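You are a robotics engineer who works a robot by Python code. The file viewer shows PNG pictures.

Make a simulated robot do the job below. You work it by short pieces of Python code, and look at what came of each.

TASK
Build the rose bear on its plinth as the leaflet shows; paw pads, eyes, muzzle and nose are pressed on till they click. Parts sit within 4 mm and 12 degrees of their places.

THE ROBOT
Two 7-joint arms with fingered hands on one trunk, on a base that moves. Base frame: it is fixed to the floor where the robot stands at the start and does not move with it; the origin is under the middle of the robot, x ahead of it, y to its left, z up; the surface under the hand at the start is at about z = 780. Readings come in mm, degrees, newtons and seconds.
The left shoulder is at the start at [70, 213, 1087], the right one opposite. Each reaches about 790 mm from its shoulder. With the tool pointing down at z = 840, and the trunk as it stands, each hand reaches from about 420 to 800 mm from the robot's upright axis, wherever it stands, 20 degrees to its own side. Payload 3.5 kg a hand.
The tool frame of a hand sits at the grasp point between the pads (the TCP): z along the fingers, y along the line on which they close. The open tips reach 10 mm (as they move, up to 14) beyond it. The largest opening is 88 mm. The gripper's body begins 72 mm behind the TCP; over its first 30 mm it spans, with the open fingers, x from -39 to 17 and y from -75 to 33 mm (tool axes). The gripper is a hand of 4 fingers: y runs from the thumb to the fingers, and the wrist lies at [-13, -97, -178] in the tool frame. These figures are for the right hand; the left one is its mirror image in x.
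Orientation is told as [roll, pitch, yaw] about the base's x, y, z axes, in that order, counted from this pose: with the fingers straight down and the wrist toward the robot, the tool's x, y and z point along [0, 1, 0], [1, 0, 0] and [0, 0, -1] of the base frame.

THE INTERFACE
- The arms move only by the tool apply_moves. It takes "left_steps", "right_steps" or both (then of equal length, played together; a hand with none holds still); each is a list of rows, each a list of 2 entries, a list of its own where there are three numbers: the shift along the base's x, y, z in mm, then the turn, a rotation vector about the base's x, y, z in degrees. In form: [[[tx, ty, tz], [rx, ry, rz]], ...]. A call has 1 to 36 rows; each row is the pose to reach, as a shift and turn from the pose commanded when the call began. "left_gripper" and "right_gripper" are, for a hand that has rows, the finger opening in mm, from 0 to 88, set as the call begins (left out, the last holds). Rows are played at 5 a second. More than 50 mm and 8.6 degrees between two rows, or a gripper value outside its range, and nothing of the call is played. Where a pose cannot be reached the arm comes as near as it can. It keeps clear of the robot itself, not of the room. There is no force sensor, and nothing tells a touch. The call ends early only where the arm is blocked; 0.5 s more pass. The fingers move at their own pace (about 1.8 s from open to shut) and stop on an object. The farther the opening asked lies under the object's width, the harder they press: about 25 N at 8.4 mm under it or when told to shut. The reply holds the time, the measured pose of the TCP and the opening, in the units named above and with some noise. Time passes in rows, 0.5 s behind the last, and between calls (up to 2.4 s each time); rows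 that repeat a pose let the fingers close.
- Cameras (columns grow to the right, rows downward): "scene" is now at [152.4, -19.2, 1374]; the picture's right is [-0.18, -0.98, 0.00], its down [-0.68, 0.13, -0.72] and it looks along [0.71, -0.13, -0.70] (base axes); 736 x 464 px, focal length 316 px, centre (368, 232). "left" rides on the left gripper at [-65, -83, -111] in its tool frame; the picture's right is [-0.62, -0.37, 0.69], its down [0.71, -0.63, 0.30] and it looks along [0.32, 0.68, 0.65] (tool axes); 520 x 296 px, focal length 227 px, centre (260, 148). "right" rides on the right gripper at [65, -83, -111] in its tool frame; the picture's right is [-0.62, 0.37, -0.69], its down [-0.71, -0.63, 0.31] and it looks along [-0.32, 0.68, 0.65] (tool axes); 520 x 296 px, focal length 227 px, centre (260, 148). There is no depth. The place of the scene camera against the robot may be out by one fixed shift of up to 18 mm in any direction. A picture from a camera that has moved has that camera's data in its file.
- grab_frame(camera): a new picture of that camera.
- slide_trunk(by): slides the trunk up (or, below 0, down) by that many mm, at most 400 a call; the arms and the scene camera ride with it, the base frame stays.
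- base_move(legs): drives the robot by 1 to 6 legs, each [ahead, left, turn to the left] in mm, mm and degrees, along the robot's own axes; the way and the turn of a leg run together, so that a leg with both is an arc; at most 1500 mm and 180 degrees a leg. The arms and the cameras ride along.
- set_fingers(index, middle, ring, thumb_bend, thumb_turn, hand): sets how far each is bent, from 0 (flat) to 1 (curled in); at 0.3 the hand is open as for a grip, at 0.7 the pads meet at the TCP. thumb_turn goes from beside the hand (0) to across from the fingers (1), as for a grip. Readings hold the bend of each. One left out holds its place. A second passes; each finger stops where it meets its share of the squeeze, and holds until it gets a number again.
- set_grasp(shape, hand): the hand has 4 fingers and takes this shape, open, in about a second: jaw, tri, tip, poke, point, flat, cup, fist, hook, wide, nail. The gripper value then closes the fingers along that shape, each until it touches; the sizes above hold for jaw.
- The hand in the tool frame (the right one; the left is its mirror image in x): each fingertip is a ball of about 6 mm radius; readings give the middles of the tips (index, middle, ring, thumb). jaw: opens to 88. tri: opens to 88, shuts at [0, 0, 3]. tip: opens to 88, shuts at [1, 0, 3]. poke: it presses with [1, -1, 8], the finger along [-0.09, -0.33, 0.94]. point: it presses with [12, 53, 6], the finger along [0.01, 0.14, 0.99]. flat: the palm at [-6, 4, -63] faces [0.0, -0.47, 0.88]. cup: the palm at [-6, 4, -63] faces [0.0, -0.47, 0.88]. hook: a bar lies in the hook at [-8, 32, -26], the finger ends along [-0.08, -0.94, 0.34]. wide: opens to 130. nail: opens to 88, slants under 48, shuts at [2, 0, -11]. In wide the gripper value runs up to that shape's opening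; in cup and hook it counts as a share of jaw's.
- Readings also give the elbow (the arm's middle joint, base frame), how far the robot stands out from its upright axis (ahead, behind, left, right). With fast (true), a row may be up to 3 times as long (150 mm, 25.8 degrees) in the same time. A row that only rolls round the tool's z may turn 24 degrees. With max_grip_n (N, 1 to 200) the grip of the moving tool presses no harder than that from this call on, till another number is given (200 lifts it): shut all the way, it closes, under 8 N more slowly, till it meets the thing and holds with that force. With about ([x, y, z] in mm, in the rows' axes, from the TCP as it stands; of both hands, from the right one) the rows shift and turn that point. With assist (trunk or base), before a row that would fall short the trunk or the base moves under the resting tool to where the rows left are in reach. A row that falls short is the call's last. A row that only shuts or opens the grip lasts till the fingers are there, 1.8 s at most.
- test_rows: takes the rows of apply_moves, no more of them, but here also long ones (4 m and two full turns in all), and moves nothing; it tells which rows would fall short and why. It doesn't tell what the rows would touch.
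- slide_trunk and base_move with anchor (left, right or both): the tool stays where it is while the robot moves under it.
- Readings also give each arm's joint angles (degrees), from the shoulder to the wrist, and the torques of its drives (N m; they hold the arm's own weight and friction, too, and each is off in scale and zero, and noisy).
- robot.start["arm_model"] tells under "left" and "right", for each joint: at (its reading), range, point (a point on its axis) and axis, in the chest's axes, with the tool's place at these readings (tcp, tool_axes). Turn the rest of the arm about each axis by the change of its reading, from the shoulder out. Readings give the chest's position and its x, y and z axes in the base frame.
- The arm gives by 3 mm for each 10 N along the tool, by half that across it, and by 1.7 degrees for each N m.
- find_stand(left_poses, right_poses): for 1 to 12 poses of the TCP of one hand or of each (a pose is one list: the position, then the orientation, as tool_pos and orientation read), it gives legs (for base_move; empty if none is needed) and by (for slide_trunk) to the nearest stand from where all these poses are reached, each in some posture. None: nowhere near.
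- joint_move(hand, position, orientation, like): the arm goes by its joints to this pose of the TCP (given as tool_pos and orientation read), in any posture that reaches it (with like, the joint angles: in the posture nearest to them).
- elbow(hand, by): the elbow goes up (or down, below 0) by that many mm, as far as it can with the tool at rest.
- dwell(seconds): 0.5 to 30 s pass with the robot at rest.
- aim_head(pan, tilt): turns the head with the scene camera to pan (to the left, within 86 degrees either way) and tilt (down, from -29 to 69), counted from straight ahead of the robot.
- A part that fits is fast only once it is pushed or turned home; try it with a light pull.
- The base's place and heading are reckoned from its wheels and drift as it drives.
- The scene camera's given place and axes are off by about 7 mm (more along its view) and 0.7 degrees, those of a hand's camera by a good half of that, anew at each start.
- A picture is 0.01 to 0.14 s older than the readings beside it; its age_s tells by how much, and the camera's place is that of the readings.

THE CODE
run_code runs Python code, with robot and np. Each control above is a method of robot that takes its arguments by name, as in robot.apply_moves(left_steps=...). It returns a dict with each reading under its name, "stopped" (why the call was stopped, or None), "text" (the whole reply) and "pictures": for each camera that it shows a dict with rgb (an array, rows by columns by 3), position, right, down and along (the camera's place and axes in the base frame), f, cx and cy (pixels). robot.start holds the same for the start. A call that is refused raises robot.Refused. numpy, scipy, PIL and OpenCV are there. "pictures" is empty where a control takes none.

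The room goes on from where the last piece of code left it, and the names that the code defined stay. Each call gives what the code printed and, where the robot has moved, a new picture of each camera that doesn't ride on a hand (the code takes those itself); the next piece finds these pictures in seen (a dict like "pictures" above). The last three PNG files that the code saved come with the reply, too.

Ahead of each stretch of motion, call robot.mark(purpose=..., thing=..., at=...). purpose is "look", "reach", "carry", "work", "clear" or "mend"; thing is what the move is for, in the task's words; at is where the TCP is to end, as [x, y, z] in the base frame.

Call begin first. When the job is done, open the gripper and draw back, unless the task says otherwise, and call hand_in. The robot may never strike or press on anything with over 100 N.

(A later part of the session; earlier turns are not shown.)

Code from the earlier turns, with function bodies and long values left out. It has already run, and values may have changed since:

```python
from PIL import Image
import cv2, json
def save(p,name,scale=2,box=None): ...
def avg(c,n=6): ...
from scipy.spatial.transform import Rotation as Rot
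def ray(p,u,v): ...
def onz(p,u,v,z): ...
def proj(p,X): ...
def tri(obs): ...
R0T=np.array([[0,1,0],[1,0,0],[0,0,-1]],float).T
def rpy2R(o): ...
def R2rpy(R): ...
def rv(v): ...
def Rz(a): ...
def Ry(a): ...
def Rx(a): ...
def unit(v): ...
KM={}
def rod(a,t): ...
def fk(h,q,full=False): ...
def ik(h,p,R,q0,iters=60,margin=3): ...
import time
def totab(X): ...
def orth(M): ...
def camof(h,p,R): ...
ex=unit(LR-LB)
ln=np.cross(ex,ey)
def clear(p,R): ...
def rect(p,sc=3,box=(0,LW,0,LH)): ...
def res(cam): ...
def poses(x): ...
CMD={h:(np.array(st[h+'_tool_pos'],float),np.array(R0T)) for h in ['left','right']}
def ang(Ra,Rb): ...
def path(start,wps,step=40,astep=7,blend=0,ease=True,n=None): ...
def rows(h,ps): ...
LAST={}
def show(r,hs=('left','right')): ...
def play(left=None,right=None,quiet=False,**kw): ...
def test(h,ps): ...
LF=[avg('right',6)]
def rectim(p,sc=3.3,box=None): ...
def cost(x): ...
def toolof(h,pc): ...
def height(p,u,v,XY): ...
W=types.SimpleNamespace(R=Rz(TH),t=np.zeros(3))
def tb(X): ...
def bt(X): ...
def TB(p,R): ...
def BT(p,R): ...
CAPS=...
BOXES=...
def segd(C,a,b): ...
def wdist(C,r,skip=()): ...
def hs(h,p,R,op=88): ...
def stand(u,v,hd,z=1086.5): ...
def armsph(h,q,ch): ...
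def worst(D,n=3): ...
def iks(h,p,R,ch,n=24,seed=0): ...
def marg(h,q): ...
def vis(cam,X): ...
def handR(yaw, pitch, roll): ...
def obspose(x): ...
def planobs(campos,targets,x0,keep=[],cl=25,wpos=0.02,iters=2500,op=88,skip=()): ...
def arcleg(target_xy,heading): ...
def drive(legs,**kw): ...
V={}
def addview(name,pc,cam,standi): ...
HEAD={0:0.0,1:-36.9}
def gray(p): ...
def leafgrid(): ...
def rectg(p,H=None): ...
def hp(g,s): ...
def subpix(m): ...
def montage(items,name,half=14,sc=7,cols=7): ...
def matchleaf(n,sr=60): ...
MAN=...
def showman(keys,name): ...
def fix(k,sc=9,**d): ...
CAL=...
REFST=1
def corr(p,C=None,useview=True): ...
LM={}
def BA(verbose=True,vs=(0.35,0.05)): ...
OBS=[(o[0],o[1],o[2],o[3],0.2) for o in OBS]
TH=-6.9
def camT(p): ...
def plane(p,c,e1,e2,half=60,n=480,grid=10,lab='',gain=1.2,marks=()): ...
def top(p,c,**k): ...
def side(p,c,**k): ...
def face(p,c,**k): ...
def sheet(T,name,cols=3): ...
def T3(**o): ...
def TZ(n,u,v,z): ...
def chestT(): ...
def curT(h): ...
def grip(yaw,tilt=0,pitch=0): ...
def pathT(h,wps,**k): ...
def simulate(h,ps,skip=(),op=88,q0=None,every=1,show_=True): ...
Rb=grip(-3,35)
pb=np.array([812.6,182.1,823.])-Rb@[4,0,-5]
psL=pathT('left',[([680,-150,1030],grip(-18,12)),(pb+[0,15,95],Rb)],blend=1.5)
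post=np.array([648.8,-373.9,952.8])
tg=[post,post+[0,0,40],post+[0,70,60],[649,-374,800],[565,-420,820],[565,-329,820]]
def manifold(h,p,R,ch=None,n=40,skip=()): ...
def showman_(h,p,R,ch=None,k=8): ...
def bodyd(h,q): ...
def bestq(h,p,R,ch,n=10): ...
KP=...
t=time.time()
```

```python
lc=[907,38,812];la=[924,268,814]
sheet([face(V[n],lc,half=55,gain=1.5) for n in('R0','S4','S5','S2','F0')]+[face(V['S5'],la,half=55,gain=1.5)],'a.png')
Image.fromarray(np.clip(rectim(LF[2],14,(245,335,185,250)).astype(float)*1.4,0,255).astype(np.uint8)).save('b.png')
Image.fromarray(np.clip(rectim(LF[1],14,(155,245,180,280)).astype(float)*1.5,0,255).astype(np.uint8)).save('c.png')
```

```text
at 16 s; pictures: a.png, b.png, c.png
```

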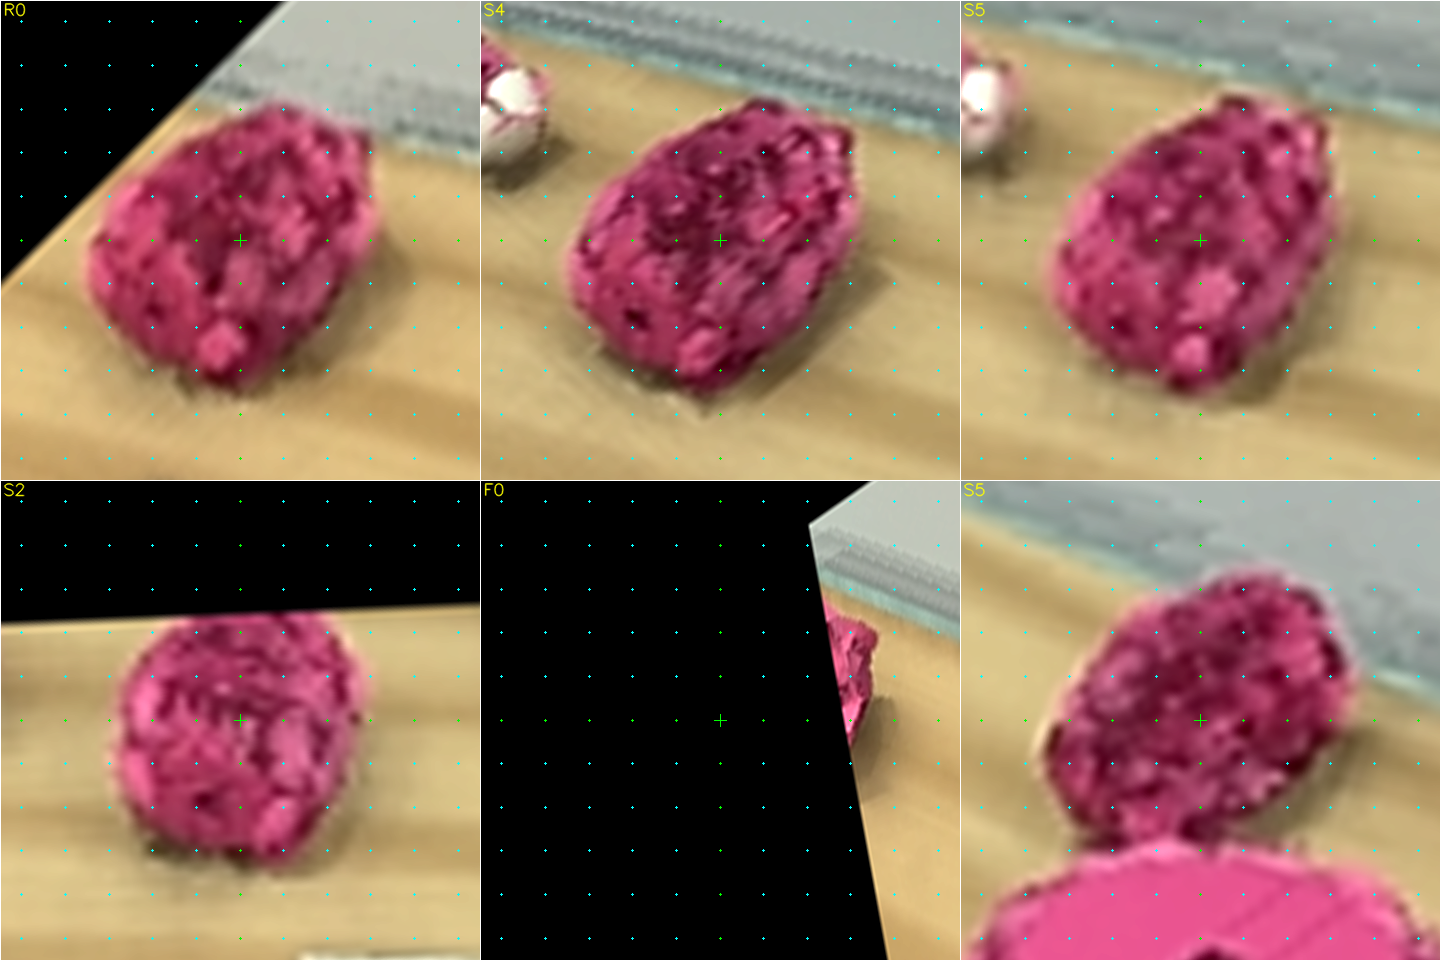

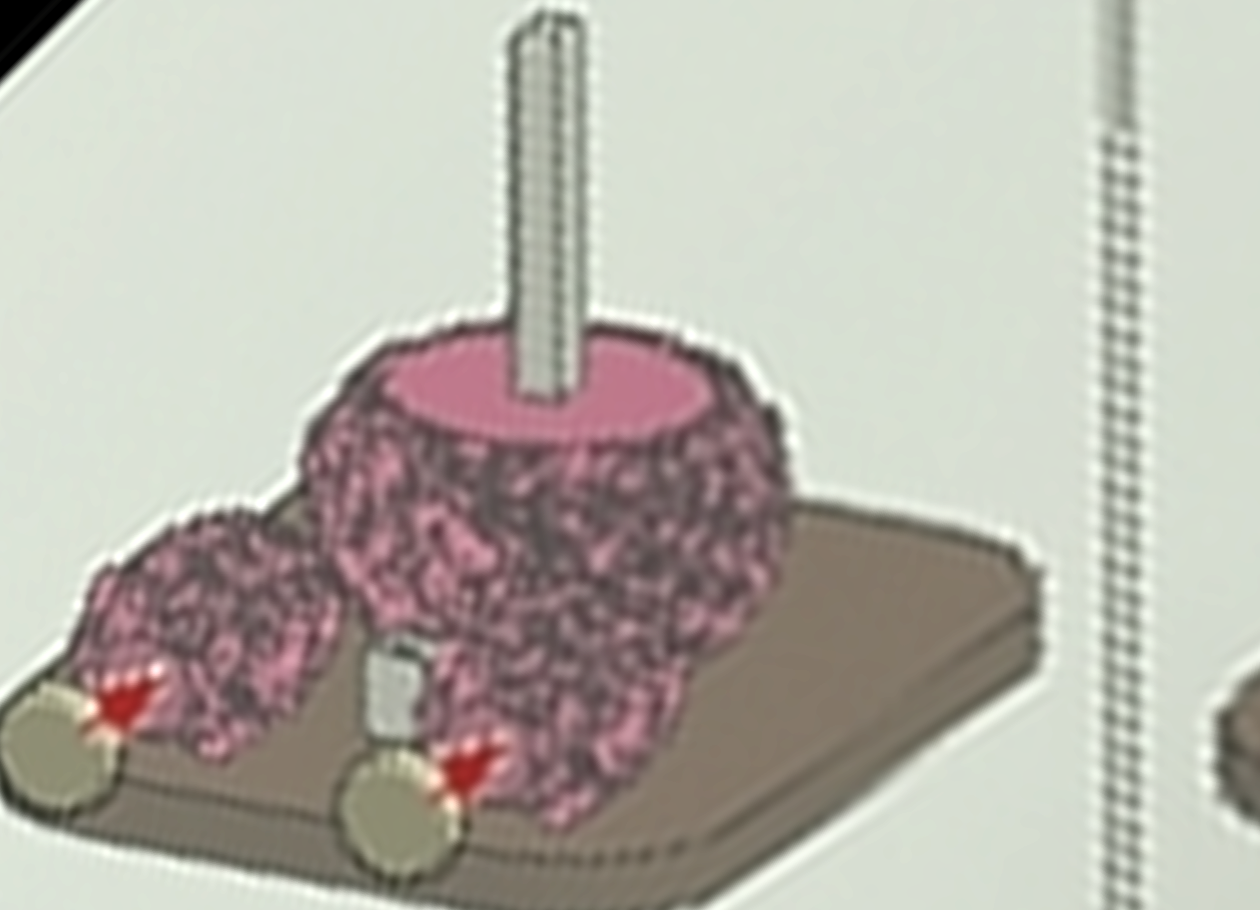

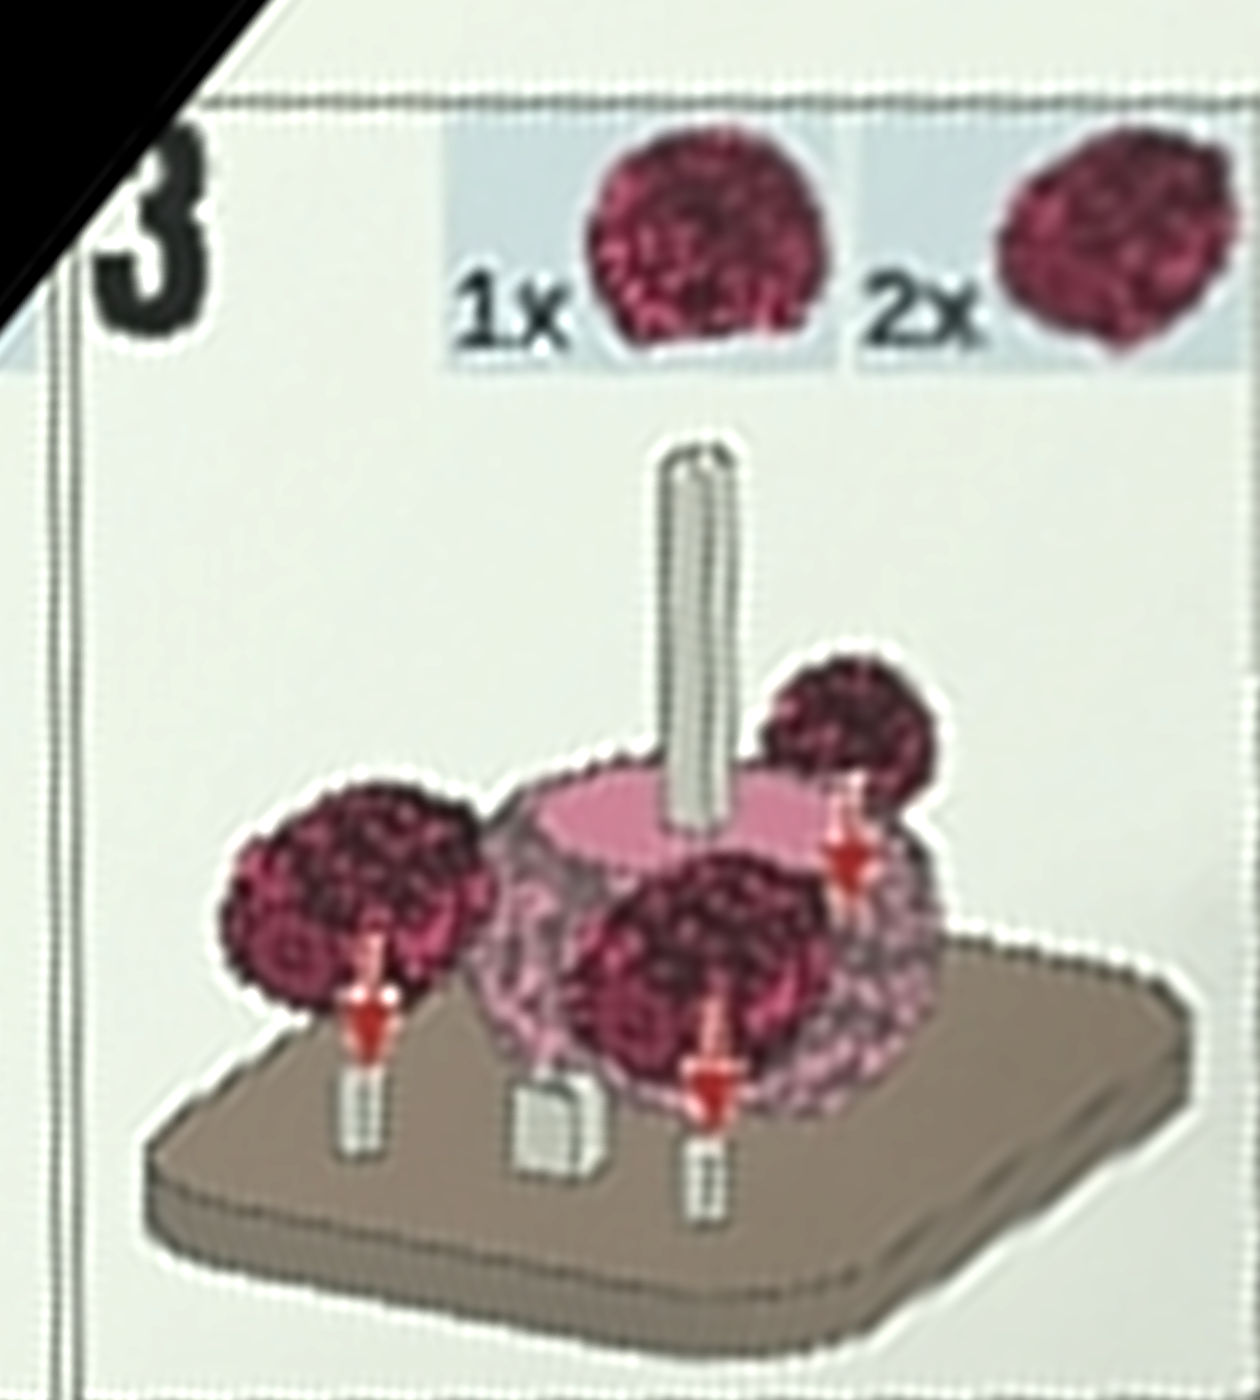

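```python
def sync(hs_=('left','right')):
    for h in hs_: CMD[h]=toolof(h,robot.grab_frame(camera=h)['pictures'][h])
def baseT():
    c,R=chestT();return c-R@[3,-1,0],np.degrees(np.arctan2(R[1,0],R[0,0]))
def legto(u,v,hd):
    c,h=baseT();d=Rz(-h)@np.array([u-c[0],v-c[1],0]);th=hd-h;d=Rz(-th/2)@d/np.sinc(np.radians(th)/2/np.pi);return [float(round(d[0],1)),float(round(d[1],1)),float(round(th,2))]
def newstand(r):
    global REFST,CURST
    CURST=max(CAL['stand'])+1;CAL['stand'][CURST]=np.zeros(3);HEAD[CURST]=r['robot x, y, heading'][2]
def drive(legs,**kw):
    r=robot.base_move(legs=legs,**kw);LAST.update(r);sync();show(r);print(r['stands out']);newstand(r);return r
CURST=1
print(baseT());leg=legto(172,-70,-42);print(leg)
robot.mark(purpose="reach",thing="belly",at=tb([575,-316,1034]).round().tolist())
r=drive([leg])
def snap(name,cams='SLR',n=5):
    for c in cams:
        cam=dict(S='scene',L='left',R='right')[c];addview(c+name,avg(cam,n),cam,CURST)
snap('6');save(V['L6'],'a.png',2.5);save(V['R6'],'b.png',2.5);print(baseT())
```

```text
(array([ 176.28, -174.78, 1087.01]), np.float64(-30.121105418641395))
[-65.3, 82.3, -11.88]
left pos [ 533.1 -380.5 1033.7] rpy [0.1, 0.1, -48.8] err [ 1.63 -1.51 -0.1 ] [-0.07 -0.08  0.2 ] open 87.8 
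  q [168.8, 4.6, 32.4, 121.4, 27.3, -14.7, 12.5] elb [429.1, -58.7, 1370.5] tq [7.51, 2.14, 0.62, -4.93, 0.21, 0.38, 0.1]
right pos [ 367.8 -537.3 1019.3] rpy [0.3, -58.2, 5.8] err [-0.45  0.55 -2.64] [ 0.16 -0.07  0.15] open 87.5 
  q [138.9, 45.3, -6.5, 124.6, -68.1, -3.8, -88.0] elb [-7.5, -541.8, 1223.2] tq [8.13, -5.53, 3.48, 0.08, -1.51, 0.07, -0.03]
  t 17.4 chest [163.3, -93.3, 1085.5] base [163.4, -88.5, -48.7]
[525.0, 265.0, 289.0, 502.0]
(array([ 171.76,  -70.26, 1085.51]), np.float64(-41.91504420828507))
at 17 s; pictures: scene, a.png, b.png
```

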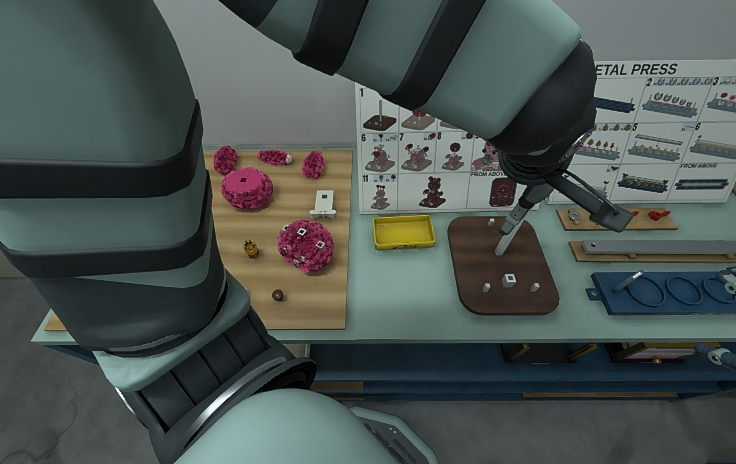

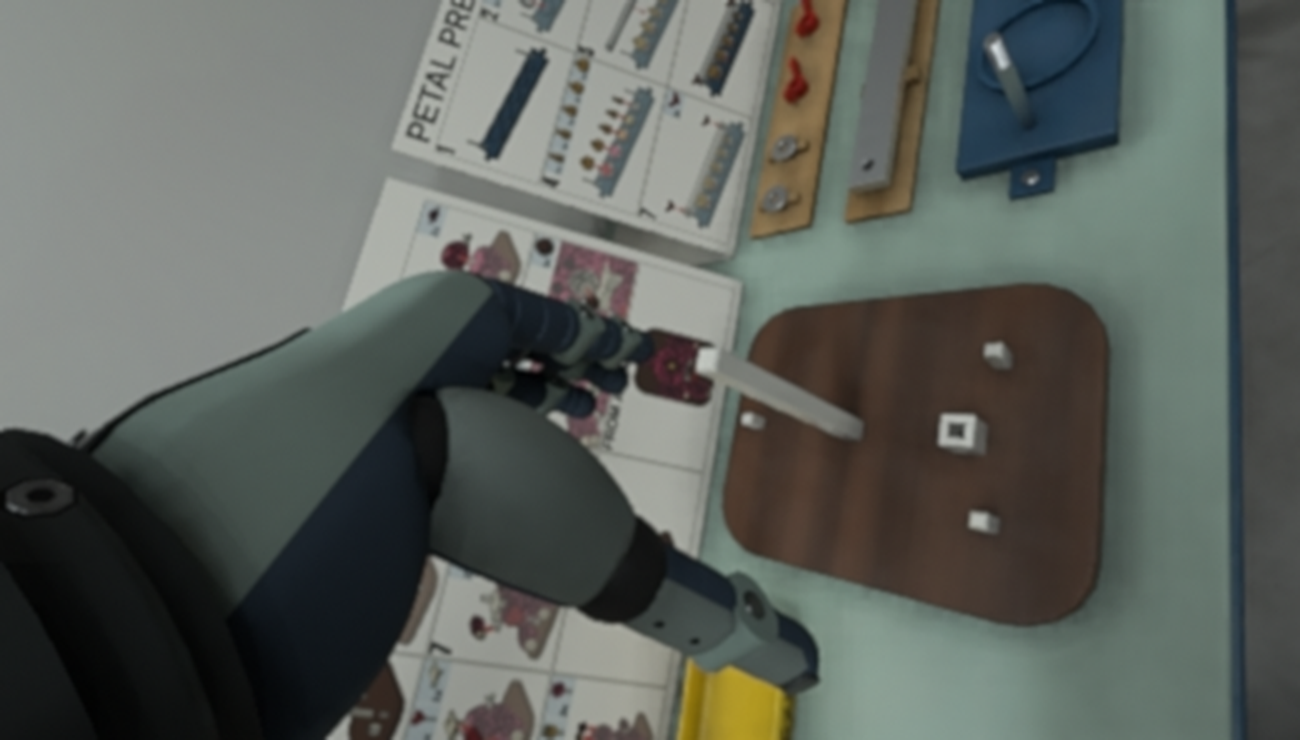

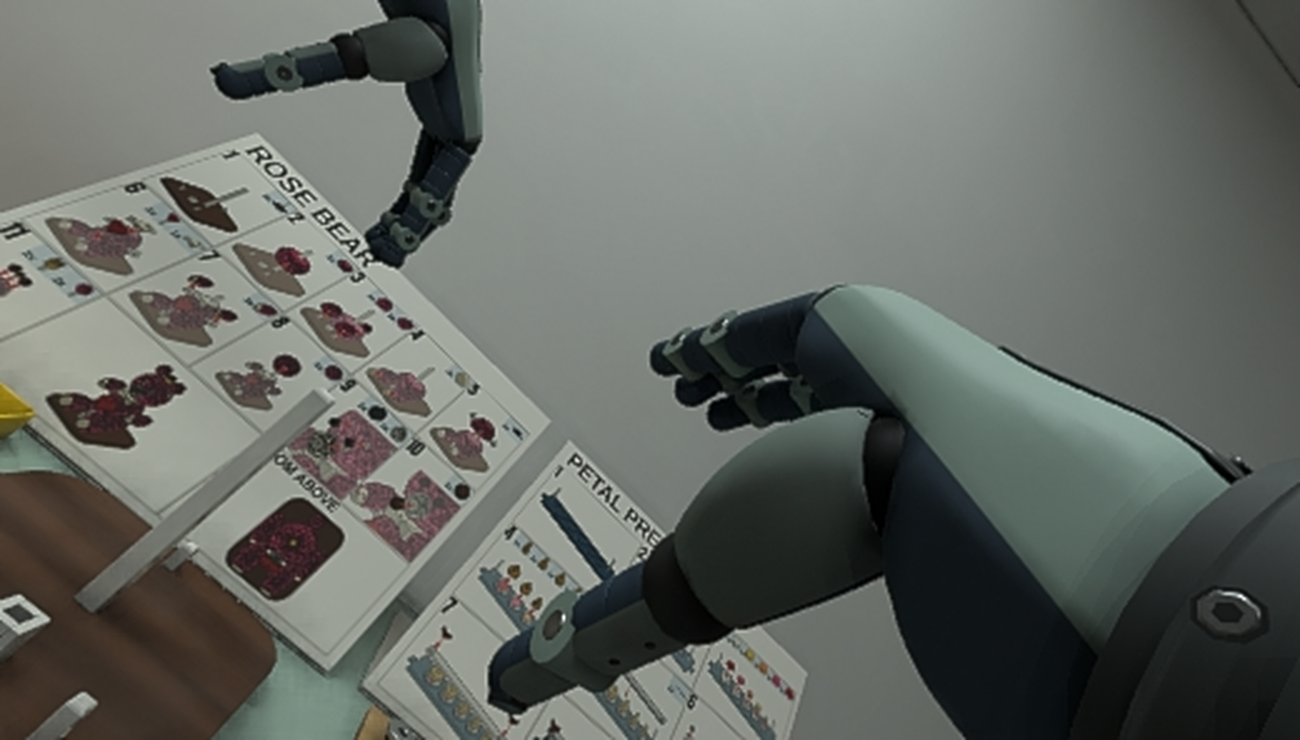

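```python
WT=Rz(TH)
def wt(X): return np.asarray(X,float)@WT
def camT(p):
    c=corr(p);d=dict(c);d['position']=wt(c['position'])
    for k in('right','down','along'): d[k]=WT.T@c[k]
    d['T']=True;return d
def setW():
    s=CAL['stand'][CURST];piv=np.array([600,-200,0.]);W.R=Rz(-s[2])@WT;W.t=Rz(-s[2])@(-piv-[s[0],s[1],0])+piv
def LT_(k): return wt(LM[k])
XL=np.array([LM[k] for k in LM if k.startswith('lf')]);lc0=XL.mean(0);_,_,Vt=np.linalg.svd(XL-lc0);ln2=Vt[2]*np.sign(Vt[2]@ln);ex2=unit(ex-ln2*(ex@ln2));ey2=np.cross(ln2,ex2)
print(wt(lc0),wt(ln2))
def patch(cam,g,X,w,sc=2.0):
    s=np.arange(-w,w+1)/sc;A,B=np.meshgrid(s,-s);uv=(proj(cam,X+A[...,None]*ex2+B[...,None]*ey2)-0.5).astype(np.float32)
    ok=uv[...,0].min()>0 and uv[...,1].min()>0 and uv[...,0].max()<g.shape[1]-1 and uv[...,1].max()<g.shape[0]-1
    return cv2.remap(g,uv[...,0],uv[...,1],cv2.INTER_CUBIC),ok
def pres(cam,X):
    a=proj(cam,X);return min(np.linalg.norm(proj(cam,X+ex2)-a),np.linalg.norm(proj(cam,X+ey2)-a))
TPL={}
for k in [k for k in LM if k.startswith('lf')]:
    c=[(pres(corr(V[o[1]]),LM[k]),o[1]) for o in OBS if o[0]==k and o[1] in('F0','F1','F2','R0','R2')]
    for rs_,n in sorted(c,reverse=True):
        t,ok=patch(corr(V[n]),gray(V[n]),LM[k],34)
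        if ok: TPL[k]=(t,rs_);break
def automatch(n,sr=24,thr=0.86):
    global OBS
    OBS=[o for o in OBS if o[1]!=n];cam=corr(V[n]);g=gray(V[n]);res_=[]
    for k,(t,r0) in TPL.items():
        X=LM[k]
        if (X-cam['position'])@cam['along']<50: continue
        _,ok=patch(cam,g,X,24)
        if not ok: continue
        b,_=patch(cam,g,X,24+sr);r1=pres(cam,X)*(0.55 if V[n]['cam']=='left' else 1)
        s=np.sqrt(max((1.0/r1)**2-(1.0/r0)**2,0.25));A=cv2.GaussianBlur(t,(0,0),s)[10:-10,10:-10]
        d,mx=subpix(cv2.matchTemplate(cv2.GaussianBlur(b,(0,0),0.7),A,cv2.TM_CCOEFF_NORMED))
        if mx>thr: d=(d-sr)/2;res_.append((k,proj(cam,X),proj(cam,X+d[0]*ex2-d[1]*ey2)))
    if len(res_)<6: print(n,'few',len(res_));return
    a=np.array([r[1] for r in res_]);b=np.array([r[2] for r in res_]);M,inl=cv2.estimateAffine2D(a,b,method=cv2.RANSAC,ransacReprojThreshold=0.45);inl=inl[:,0]>0
    print(n,len(res_),inl.sum(),'shift px',(b-a)[inl].mean(0))
    OBS+=[(r[0],n,r[2][0],r[2][1],0.2) for r,i in zip(res_,inl) if i]
for n in('S6','L6','R6'): automatch(n)
BA(False);setW();print(CAL['stand'],[(n,CAL['view'][n]) for n in('S6','L6','R6')])
def predict(keys,views,name,half=10,sc=9,cols=8):
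    it=[]
    for n in views:
        cam=corr(V[n])
        for k in keys:
            u,v=proj(cam,LM[k])
            if 2<u<V[n]['rgb'].shape[1]-2 and 2<v<V[n]['rgb'].shape[0]-2 and (LM[k]-cam['position'])@cam['along']>0: it.append((k+' '+n,V[n],u,v))
    montage(it,name,half,sc,cols)
def accept(n,sc=9,sg=0.3,**d):
    cam=corr(V[n])
    for k,(a,b) in d.items(): u,v=proj(cam,LM[k]);MAN[k][n]=(u+a/sc,v+b/sc,sg)
predict(['bellyhole','headtop','headR','bowhole','nose','sock','pegL','pegR','pegT','posttop','barhole','screw','boardFR'],['S6','L6','R6'],'a.png')
```

```text
[ 850.68 -298.23  930.12] [-0.87 -0.03  0.5 ]
S6 101 89 shift px [-0.63 -0.1 ]
L6 57 45 shift px [-0.39  1.63]
R6 210 208 shift px [-0.73 -0.79]
{1: array([0., 0., 0.]), 0: array([0.55, 4.53, 0.82]), 2: array([ 0.08, -1.58, -0.15])} [('S6', array([-0.03,  0.15,  0.02,  0.  ,  0.01,  0.03])), ('L6', array([ 0.11, -0.16, -0.02, -0.07, -0.  , -0.  ])), ('R6', array([-0.08,  0.02, -0.14,  0.05,  0.01, -0.01]))]
at 17 s; pictures: a.png
```

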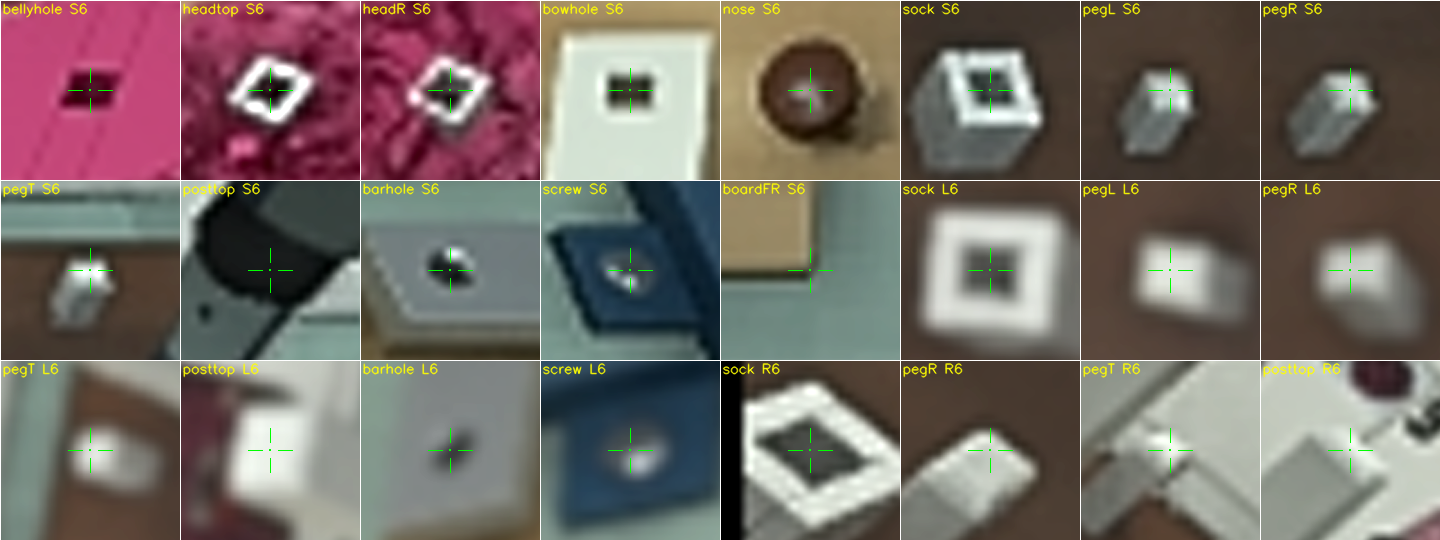

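```python
accept('S6',bellyhole=(0,0),headtop=(1,0),headR=(0,0),bowhole=(0,0),nose=(-1,0),sock=(0,-2),pegL=(0,0),pegR=(0,0),pegT=(0,2),barhole=(1,0),screw=(-3,0),boardFR=(3,0))
accept('L6',sock=(3,1),pegL=(3,2),pegR=(2,-2),pegT=(4,1),posttop=(1,0),barhole=(3,0),screw=(2,0))
accept('R6',sock=(-1,2),pegR=(-4,10),pegT=(-4,-1))
BA(False);setW()
for k in('bellyhole','sock','pegL','pegR','pegT','posttop'): print(k,LT_(k))
print(CAL['left'],CAL['right'],CAL['scene'],CAL['shift'])
bh=LT_('bellyhole');pb=np.array([bh[0],bh[1],823.])-Rb@[4,0,-5]
ppre=pb+[0,10,100]
def jsim(h,q1,op=88,skip=(),n=12):
    q0=np.array(LAST[h+'_joint angles']);ch=chestT()
    for s in np.linspace(0,1,n):
        q=q0+(q1-q0)*s;p,R=fk(h,q);p=ch[1]@p+ch[0];R=ch[1]@R
        print(p.round(),worst(wdist(*hs(h,p,R,op),skip),2),worst(wdist(*armsph(h,q,ch),skip),1),round(bodyd(h,q)))
for nm,p,R in [('pre',ppre,Rb),('pick',pb,Rb),('mid',[700,-100,1010],grip(0,35)),('above',[649,-380,1010],grip(0,35)),('down',[649,-380,835],grip(0,35))]:
    print(nm);showman_('left',p,R,k=7)
```

```text
bellyhole [812.81 181.89 853.13]
sock [ 579.27 -374.7   820.99]
pegL [ 565.19 -328.93  820.8 ]
pegR [ 565.41 -420.37  821.12]
pegT [ 725.1  -374.48  816.2 ]
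posttop [ 648.62 -373.85  953.08]
[-3.06 -1.48 -3.53 -0.47 -0.37  0.13] [ 2.41 -2.33 -2.37 -0.04  0.34  0.15] [  3.09  -0.07 -12.47   0.08  -0.67  -0.01] [ 1.22  0.   -4.24]
pre
   [130. 119.  89.  83.  81.  -4. -76.] 3 [ 482.  302. 1008.] 145
   [119. 120.  91.  85.  73. -10. -72.] 11 [ 470.  312. 1029.] 145
   [ 99. 121.  94.  89.  58. -19. -65.] 26 [ 454.  323. 1069.] 145
   [ 62. 125.  98.  94.  23. -29. -47.] 22 [ 448.  316. 1157.] 145
   [ 36. 127.  98.  94.  -8. -30. -30.] 20 [ 472.  286. 1215.] 145
   [ 22. 128.  97.  93. -25. -29. -22.] 19 [ 494.  262. 1235.] 145
   [ -4. 129.  96.  90. -53. -21.  -7.] 18 [ 545.  214. 1247.] 145
pick
   [152. 130.  73.  78.  80.   7. -90.] 4 [478. 270. 935.] 54
   [108. 122.  70.  88.  43. -16. -69.] 25 [ 453.  319. 1035.] 54
   [ 75. 118.  75.  91.  14. -23. -52.] 29 [ 469.  317. 1108.] 54
   [ 56. 116.  80.  91.  -3. -23. -43.] 31 [ 488.  305. 1140.] 54
   [141.  62. -71.  82. -69.  -3.  -4.] 15 [ 609.  190. 1168.] 54
   [153.  64. -73.  84. -61.  -8.  -9.] 17 [ 594.  208. 1176.] 54
   [167.  65. -77.  86. -52. -13. -14.] 3 [ 575.  228. 1182.] 54
mid
  none
above
   [120.  27.  79. 109.  81.  23.  45.] 3 [ 618.  -42. 1220.] 190
   [124.  26.  75. 110.  77.  21.  46.] 7 [ 612.  -41. 1233.] 190
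   [128.  25.  69. 110.  73.  19.  48.] 11 [ 602.  -39. 1249.] 190
   [141.  18.  51. 112.  56.  12.  53.] 28 [ 558.  -42. 1297.] 190
   [161. -20.   8. 115.   4.   3.  74.] 3 [ 383. -116. 1337.] 190
   [161. -20.   8. 115.   4.   3.  74.] 3 [ 383. -116. 1337.] 190
   [161. -18.  10. 115.   6.   3.  73.] 5 [ 391. -112. 1340.] 190
down
   [ 29.  20. 142. 112.  -3.  86. -88.] 5 [540.  -0. 849.] -3
   [  38.   16.  123.  106.  -79.   87. -149.] 5 [546. -45. 866.] 12
   [ 80.  30.  94. 106.  79.  57.  32.] 5 [ 646.  -49. 1042.] 89
   [ 95.  27.  74. 107.  69.  49.  41.] 15 [ 644.  -64. 1102.] 89
   [117.  12.  42. 110.  49.  37.  58.] 34 [ 595. -113. 1198.] 89
   [125.  -2.  26. 111.  35.  32.  68.] 21 [ 541. -150. 1233.] 89
   [129. -13.  16. 112.  25.  29.  76.] 10 [ 494. -177. 1243.] 89
at 17 s; pictures: none, as the robot has not moved
```

```python
def qcost(h,q):
    m=KM[h];d=np.minimum(q-m['lo'],m['hi']-q);return np.sum(1/(d+2)**1.0)+0.02*max(0,abs(q[5])-65)+0.02*max(0,25-bodyd(h,q))
def nullstep(h,q,p,R,maxd=10):
    pp,RR,pts,axs=fk(h,q,True);J=np.vstack([np.cross(axs,pp-pts).T/300,axs.T]);n=np.linalg.svd(J)[2][-1];n/=np.abs(n).max()
    best=(qcost(h,q),q)
    for s in(-maxd,-maxd/3,maxd/3,maxd):
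        y,e1,e2=ik(h,p,R,q+n*s,iters=8)
        if e1<0.5 and e2<0.3 and qcost(h,y)<best[0]-1e-4: best=(qcost(h,y),y)
    return best[1]
def track(h,psT,q0,ch,skip=(),op=88,show_=False,every=1):
    q=np.array(q0,float);out=[]
    for i,(p,R) in enumerate(psT):
        pc=ch[1].T@(p-ch[0]);Rc=ch[1].T@R
        q,e1,e2=ik(h,pc,Rc,q,margin=1);q=nullstep(h,q,pc,Rc);pp,RR=fk(h,q)
        D=wdist(*hs(h,p,R,op),skip);D2=wdist(*armsph(h,q,ch),skip);out.append((-np.linalg.norm(pp-pc),marg(h,q),min(D.values()),min(D2.values()),bodyd(h,q)))
        if show_ and (i%every==0 or i==len(psT)-1): print(i,p.round(),q.round(),round(-out[-1][0],1),worst(D,2),worst(D2,1),round(out[-1][4]))
    return q,np.min(out,0).round()
def withz(z): c,R=chestT();return np.array([c[0],c[1],z]),R
pab=np.array([649,-374,1003.])-Rb@[4,0,-5]
for z in(1087,1150,1200,1250):
    ch=withz(z);m,q0=bestq('left',ppre,Rb,ch)
    P1=path((ppre,Rb),[(pb,Rb)]);P2=path((pb,Rb),[(pb+[0,0,130],Rb),(np.array([740,-100,1000.]),grip(0,35)),(pab+[10,80,5],grip(0,35)),(pab,grip(0,35))],blend=1.2);P3=path((pab,grip(0,35)),[(pab-[0,0,170],grip(0,35))])
    print(z,m,q0.round());print(track('left',P1+P2+P3,q0,ch,skip=('belly',),op=115,show_=z==1200,every=2))
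```

```text
1087 22.653032196491637 [ 63. 124.  98.  93.  24. -29. -47.]
(array([114.64,  12.71,  43.37, 109.31,  50.01,  38.19,  56.33]), array([ -0.,   3.,   9.,  54., 156.]))
1150 27.18606523063255 [ 55. 120.  86.  92.   3. -26. -42.]
(array([ 97.8 ,  18.99,  52.28, 102.63,  49.4 ,  48.98,  43.1 ]), array([ -0.,   7.,   9.,  54., 168.]))
1200 33.176497652938195 [ 55. 114.  77.  88.  -7. -24. -42.]
0 [812. 184. 906.] [ 56. 112.  73.  87. -10. -24. -42.] 0.0 [('legA', 73), ('armB', 88)] [('heart', 131)] 250
2 [812. 179. 852.] [ 60. 103.  59.  80. -20. -21. -39.] 0.0 [('table', 42), ('legA', 44)] [('heart', 81)] 258
4 [812. 176. 821.] [ 62.  97.  48.  74. -31. -19. -33.] 0.0 [('table', 11), ('legA', 31)] [('heart', 54)] 262
6 [812. 174. 879.] [ 61. 109.  66.  85. -12. -21. -42.] 0.0 [('legA', 63), ('armB', 67)] [('heart', 104)] 253
8 [807. 154. 939.] [ 54. 117.  83.  96.  -2. -19. -42.] 0.0 [('armB', 114), ('legA', 117)] [('heart', 156)] 244
10 [792.  96. 964.] [ 53. 120.  91. 110.   5.  -8. -39.] 0.0 [('head', 109), ('legC', 125)] [('heart', 183)] 240
12 [773.  24. 978.] [ 62. 117.  95. 121.  18.   6. -35.] 0.0 [('head', 95), ('leaflet', 111)] [('head', 205)] 244
14 [753. -49. 991.] [ 83. 108.  89. 130.  36.  21. -26.] 0.0 [('leaflet', 75), ('head', 114)] [('head', 196)] 254
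16 [ 730. -121.  999.] [ 97.  94.  81. 134.  49.  34.  -8.] 0.0 [('leaflet', 83), ('head', 157)] [('head', 204)] 266
18 [ 702. -192. 1003.] [115.  72.  62. 135.  58.  41.  17.] 0.0 [('leaflet', 109), ('tray', 170)] [('head', 224)] 249
20 [ 675. -264. 1005.] [127.  42.  44. 131.  54.  41.  43.] 0.0 [('post', 112), ('leaflet', 134)] [('post', 248)] 221
22 [ 656. -337. 1003.] [128.  20.  41. 121.  50.  34.  57.] 0.0 [('post', 70), ('leaflet', 150)] [('post', 205)] 196
24 [ 649. -380. 1001.] [125.  13.  44. 113.  51.  30.  58.] 0.0 [('post', 60), ('leaflet', 155)] [('post', 183)] 184
26 [ 649. -380.  945.] [115.  13.  44. 109.  50.  38.  56.] 0.0 [('post', 38), ('plinth', 124)] [('post', 141)] 193
28 [ 649. -380.  873.] [ 96.  19.  53. 102.  48.  50.  41.] 0.0 [('post', 9), ('plinth', 52)] [('post', 101)] 213
30 [ 649. -380.  831.] [79. 27. 67. 97. 39. 58. 17.] 0.1 [('post', 9), ('plinth', 10)] [('post', 89)] 222
(array([78.95, 27.19, 67.42, 96.72, 38.84, 58.41, 16.86]), array([ -0.,   9.,   9.,  54., 184.]))
1250 41.39908189130733 [ 52. 106.  67.  81. -21. -22. -37.]
(array([66.4 , 28.67, 72.21, 89.91, 18.62, 59.9 , -6.07]), array([ -0.,  12.,   9.,  54., 191.]))
at 17 s; pictures: none, as the robot has not moved
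```

```python
def planobs(campos,targets,x0,keep=[],cl=25,wpos=0.02,iters=2000,op=88,skip=(),ch=None,reach=560,wang=0.002):
    targets=np.array(targets,float);g=np.random.default_rng(1);x0=np.array(x0,float);ch=ch or chestT();sh=ch[0]+ch[1]@KM['right']['pt'][1]
    def c(x):
        p,R=obspose(x);C,r=hs('right',p,R,op);D=wdist(C,r,skip)
        v,z=vis(camof('right',p,R),targets)
        s=sum(max(0,cl-d) for d in D.values())+np.maximum(0,22-v).sum()*0.5+wpos*np.sum((x[:3]-campos)**2)*0.1+wang*np.sum((x[3:]-x0)**2)+max(0,np.linalg.norm(C[13]-sh)-reach)
        for a,b,rr in keep: s+=max(0,-(segd(C,a,b)-rr-r).min())
        return s
    x=np.r_[campos,x0].astype(float);cx=c(x)
    for it in range(iters):
        y=x+g.normal(size=6)*[6,6,6,4,4,4]*(g.random(6)<0.5)*g.choice([0.3,1,2]);cy=c(y)
        if cy<cx:x,cx=y,cy
    p,R=obspose(x);v,z=vis(camof('right',p,R),targets);print('obs',x.round(),round(cx,1),worst(wdist(*hs('right',p,R,op),skip)),v.round(),z.round())
    qs=iks('right',p,R,ch,10);print('   ',[(q.round().tolist(),round(marg('right',q))) for q in sorted(qs,key=lambda q:-marg('right',q))[:1]]);return x
CAPS['bluepost']=([564,-578,800],[564,-578,868],6)
ch=withz(1190);post=LT_('posttop')
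tg=[post,post+[0,0,40],post+[0,70,60],[649,-374,800],[565,-420,820]]
XO=[planobs([500,-450,850],tg,x0,keep=[([649,-374,800],[649,-374,1100],90),([560,-360,840],[560,-360,1100],55)],iters=1500,ch=ch,wpos=0.05) for x0 in ([5,25,-30],[10,20,0],[-10,30,20])]
m,qpre=bestq('left',ppre,Rb,ch);print(qpre)
sv=dict(LAST);LAST['chest position']=list(np.array(LAST['chest position'])+[0,0,105]);jsim('left',qpre,130);LAST.update(sv)
```

```text
obs [ 442. -454.  836.    8.   17.  -46.] 18.4 [('table', 30), ('bluepost', 54), ('plinth', 66)] [70. 50. 22. 22. 41.] [235. 259. 271. 145.  89.]
    [([57.0, 33.0, 65.0, 78.0, -62.0, -11.0, -152.0], 20)]
obs [ 446. -469.  840.   14.   15.  -41.] 20.2 [('table', 31), ('bluepost', 47), ('blue', 61)] [69. 51. 22. 22. 36.] [236. 259. 274. 150.  89.]
    [([56.0, 33.0, 72.0, 73.0, -54.0, -21.0, -144.0], 28)]
obs [ 452. -442.  844.   16.   25.    6.] 13.7 [('table', 25), ('blue', 28), ('plinth', 39)] [87. 73. 23. 23. 22.] [216. 236. 239. 140.  83.]
    [([39.0, 17.0, 107.0, 46.0, -41.0, -52.0, -102.0], 40)]
[ 54.73 115.15  78.68  88.93  -5.27 -24.78 -41.95]
[ 571. -313. 1139.] [('post', 174), ('leaflet', 294)] [('post', 361)] 63
[ 545. -336. 1116.] [('post', 143), ('bluepost', 289)] [('post', 333)] 116
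[ 534. -352. 1104.] [('post', 131), ('bluepost', 264)] [('post', 304)] 168
[ 543. -360. 1096.] [('post', 121), ('bluepost', 249)] [('post', 273)] 217
[ 571. -357. 1085.] [('post', 99), ('bluepost', 245)] [('post', 247)] 241
[ 614. -340. 1064.] [('post', 71), ('leaflet', 206)] [('leaflet', 219)] 257
[ 667. -303. 1031.] [('post', 76), ('leaflet', 142)] [('leaflet', 163)] 267
[ 719. -243.  990.] [('leaflet', 77), ('post', 136)] [('leaflet', 120)] 270
[ 764. -159.  948.] [('leaflet', 19), ('table', 120)] [('head', 131)] 269
[795. -54. 915.] [('leaflet', 3), ('head', 71)] [('belly', 105)] 264
[811.  65. 903.] [('legC', 40), ('belly', 53)] [('belly', 111)] 257
[812. 186. 922.] [('belly', 51), ('legA', 83)] [('heart', 146)] 246
at 17 s; pictures: none, as the robot has not moved
```

```python
def trunk(by,anchor=None):
    r=robot.slide_trunk(by=by,**({'anchor':anchor} if anchor else {}));LAST.update(r);sync();show(r);return r
robot.mark(purpose="reach",thing="belly",at=tb(ppre).round().tolist())
trunk(105)
r=robot.set_grasp(shape='wide',hand='left');LAST.update(r);print(r['left_opening'],r['left_fingertips'],r['left_bend'])
psL=pathT('left',[([720,-120,1060],grip(-20,22)),([790,120,980],grip(-3,33)),(ppre,Rb)],blend=1.5)
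print(len(psL),test('left',psL+[TB(pb,Rb)]))
print(track('left',[BT(*q) for q in psL],LAST['left_joint angles'],chestT(),op=130,show_=True,every=2))
```

```text
left pos [ 532.4 -380.  1138.1] rpy [0.1, 0.1, -48.8] err [ 0.72 -0.25 -0.1 ] [-0.07 -0.19  0.12] open 87.8 
  q [168.8, 4.6, 32.4, 121.5, 27.4, -14.7, 12.5] elb [427.6, -57.1, 1478.3] tq [7.98, 3.0, 0.78, -5.14, 0.27, 0.34, 0.04]
right pos [ 368.4 -536.3 1123.8] rpy [0.3, -58.2, 5.8] err [ 0.34  0.9  -1.53] [ 0.   -0.02  0.24] open 87.5 
  q [138.9, 45.4, -6.5, 124.7, -68.0, -3.8, -88.1] elb [-7.7, -537.2, 1325.2] tq [8.43, -5.45, 3.17, 0.14, -1.4, 0.1, 0.04]
  t 19.3 chest [162.8, -94.4, 1190.2] base [163.4, -88.5, -48.7]
127.3 [[-5.0, 70.3, -10.6], [9.2, 67.2, -9.5], [23.4, 69.1, -13.9], [-0.1, -70.0, -12.0]] [0.14, 0.17, 0.14, 0.0, 1.0]
17 every row is in reach
left fingertips at the last pose, as now bent (base frame): [[897.0, 71.0, 834.0], [897.0, 82.0, 825.0], [900.0, 95.0, 820.0], [760.0, 99.0, 832.0]]
0 [ 586. -298. 1132.] [164.  14.  37. 123.  37. -11.  10.] 0.0 [('post', 168), ('leaflet', 277)] [('post', 355)] 102
2 [ 630. -239. 1108.] [155.  40.  45. 131.  56.   1.   4.] 0.1 [('post', 172), ('leaflet', 223)] [('post', 352)] 174
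4 [ 674. -180. 1084.] [149.  65.  51. 133.  66.   8.  -5.] 0.0 [('leaflet', 171), ('post', 209)] [('head', 330)] 235
6 [ 712. -118. 1061.] [142.  87.  61. 132.  73.  11. -18.] 0.0 [('leaflet', 124), ('head', 191)] [('heart', 282)] 267
8 [ 739.  -50. 1037.] [123. 104.  79. 128.  70.  10. -32.] 0.0 [('leaflet', 96), ('head', 148)] [('heart', 246)] 259
10 [ 761.   20. 1013.] [102. 116.  89. 122.  56.   4. -43.] 0.0 [('leaflet', 111), ('head', 121)] [('head', 246)] 246
12 [781.  89. 986.] [ 83. 122.  90. 113.  35.  -6. -49.] 0.0 [('belly', 114), ('head', 118)] [('heart', 211)] 237
14 [801. 152. 948.] [ 64. 120.  84.  99.  11. -18. -47.] 0.0 [('belly', 66), ('armB', 121)] [('heart', 166)] 239
16 [812. 186. 921.] [ 57. 115.  78.  89.  -4. -25. -43.] 0.0 [('belly', 51), ('legA', 83)] [('heart', 145)] 245
(array([ 57.13, 115.36,  77.76,  89.21,  -3.51, -24.57, -43.16]), array([ -0.,   6.,  51., 145., 102.]))
at 20 s; pictures: scene
```

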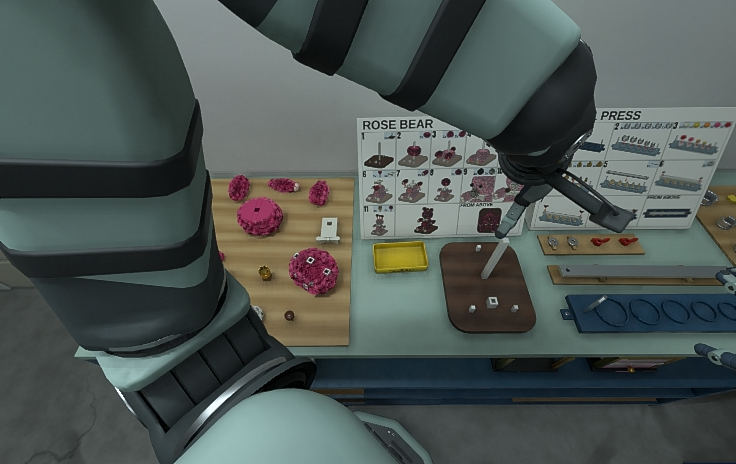

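```python
xo=XO[2];po,Ro=obspose(xo);print(po,curT('right')[0])
psR=pathT('right',[(po,Ro)],n=17)
print(test('right',psR))
print(track('right',[BT(*q) for q in psR],LAST['right_joint angles'],chestT(),show_=True,every=2))
print(robot.test_rows(left_steps=rows('left',psL),right_steps=rows('right',psR))['text'])
```

```text
[ 593.77 -469.75  895.42] [ 429.3  -490.21 1125.33]
every row is in reach
right fingertips at the last pose, as now bent (base frame): [[545.0, -533.0, 943.0], [549.0, -547.0, 942.0], [549.0, -561.0, 942.0], [523.0, -534.0, 846.0]]
0 [ 435. -489. 1117.] [135.  53.   3. 124. -59.  -5. -90.] 0.0 [('bluepost', 256), ('blue', 276)] [('table', 360)] 252
2 [ 456. -487. 1088.] [112.  62.  30. 119. -47.  -8. -97.] 0.1 [('bluepost', 221), ('blue', 240)] [('table', 316)] 265
4 [ 477. -484. 1059.] [  89.   62.   53.  113.  -44.  -11. -101.] 0.0 [('bluepost', 188), ('blue', 206)] [('table', 272)] 265
6 [ 498. -482. 1029.] [  68.   58.   74.  106.  -39.  -16. -105.] 0.0 [('bluepost', 157), ('blue', 172)] [('table', 228)] 257
8 [ 519. -479. 1000.] [  56.   52.   85.   97.  -39.  -21. -107.] 0.0 [('bluepost', 129), ('blue', 141)] [('table', 184)] 243
10 [ 540. -476.  971.] [  52.   44.   86.   87.  -43.  -26. -105.] 0.0 [('bluepost', 107), ('blue', 114)] [('table', 140)] 227
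12 [ 561. -474.  942.] [  47.   35.   89.   73.  -47.  -32. -101.] 0.0 [('plinth', 86), ('blue', 88)] [('table', 96)] 205
14 [ 582. -471.  912.] [  41.   25.  101.   58.  -42.  -44. -103.] 0.0 [('table', 49), ('blue', 51)] [('table', 52)] 172
16 [ 594. -470.  895.] [  38.   18.  110.   48.  -36.  -53. -107.] 0.0 [('table', 25), ('blue', 28)] [('table', 27)] 150
(array([  37.61,   17.87,  110.47,   48.15,  -35.69,  -53.27, -107.15]), array([ -0.,  20.,  25.,  27., 150.]))
every row is in reach
left fingertips at the last pose, as now bent (base frame): [[898.0, 81.0, 934.0], [898.0, 92.0, 925.0], [901.0, 105.0, 920.0], [761.0, 109.0, 932.0]]
right fingertips at the last pose, as now bent (base frame): [[545.0, -533.0, 943.0], [549.0, -547.0, 942.0], [549.0, -561.0, 942.0], [523.0, -534.0, 846.0]]
at 20 s; pictures: scene
```

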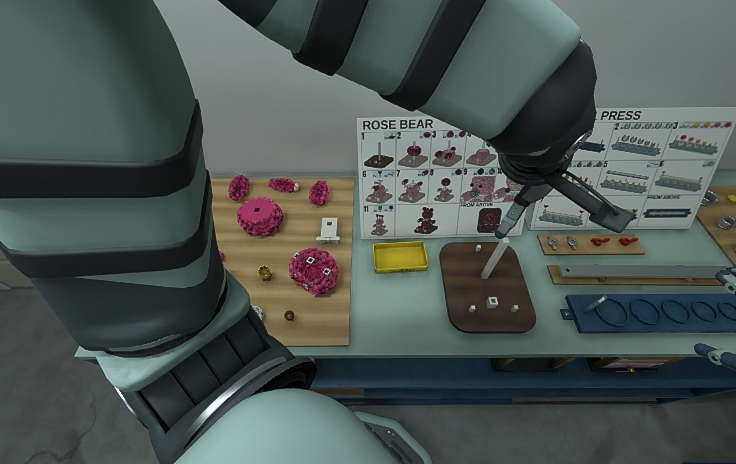

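```python
po=po+[0,0,6];psR=pathT('right',[(po,Ro)],n=17)
robot.mark(purpose="reach",thing="belly",at=tb(ppre).round().tolist())
r=play(left=psL,right=psR)
snap('7');save(V['L7'],'a.png',2.5);save(V['R7'],'b.png',2.5)
def toolT(h,name):
    """tool pose in the table frame, from the reported camera pose of that picture"""
    p,R=toolof(h,V[name]);s=CAL['stand'][V[name]['stand']];piv=np.array([600,-200,0.])
    return wt(Rz(s[2])@(p-piv)+piv+[s[0],s[1],0]),WT.T@Rz(s[2])@R
for h,n in(('left','L7'),('right','R7')):
    p,R=toolT(h,n);print(p-curT(h)[0],Rot.from_matrix(R@curT(h)[1].T).as_rotvec(degrees=True))
```

```text
left pos [829.   90.2 923.6] rpy [-35.0, 0.1, -9.6] err [0.92 1.2  2.4 ] [0.02 0.1  0.15] open 128.7 
  q [127.5, 125.8, 70.6, 82.6, 61.0, -9.3, -81.1] elb [485.8, 252.4, 1092.2] tq [-1.32, -9.24, 5.5, 2.75, -0.77, -0.24, 0.1]
right pos [ 533.4 -536.2  901.5] rpy [24.1, -77.0, -12.0] err [-0.4   0.03  0.08] [-0.25 -0.03  0.  ] open 87.5 
  q [43.2, 11.6, 89.8, 30.7, -67.3, -45.8, -78.1] elb [160.0, -455.1, 977.6] tq [11.11, -0.69, 2.6, 1.72, -1.14, 0.13, 0.0]
  t 25.2 chest [167.0, -90.8, 1191.3] base [163.4, -88.5, -48.7]
[0.49 0.88 2.55] [-0.2  -0.   -0.02]
[-1.71 -0.95  1.99] [-0.21 -0.1  -0.11]
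at 25 s; pictures: scene, a.png, b.png
```

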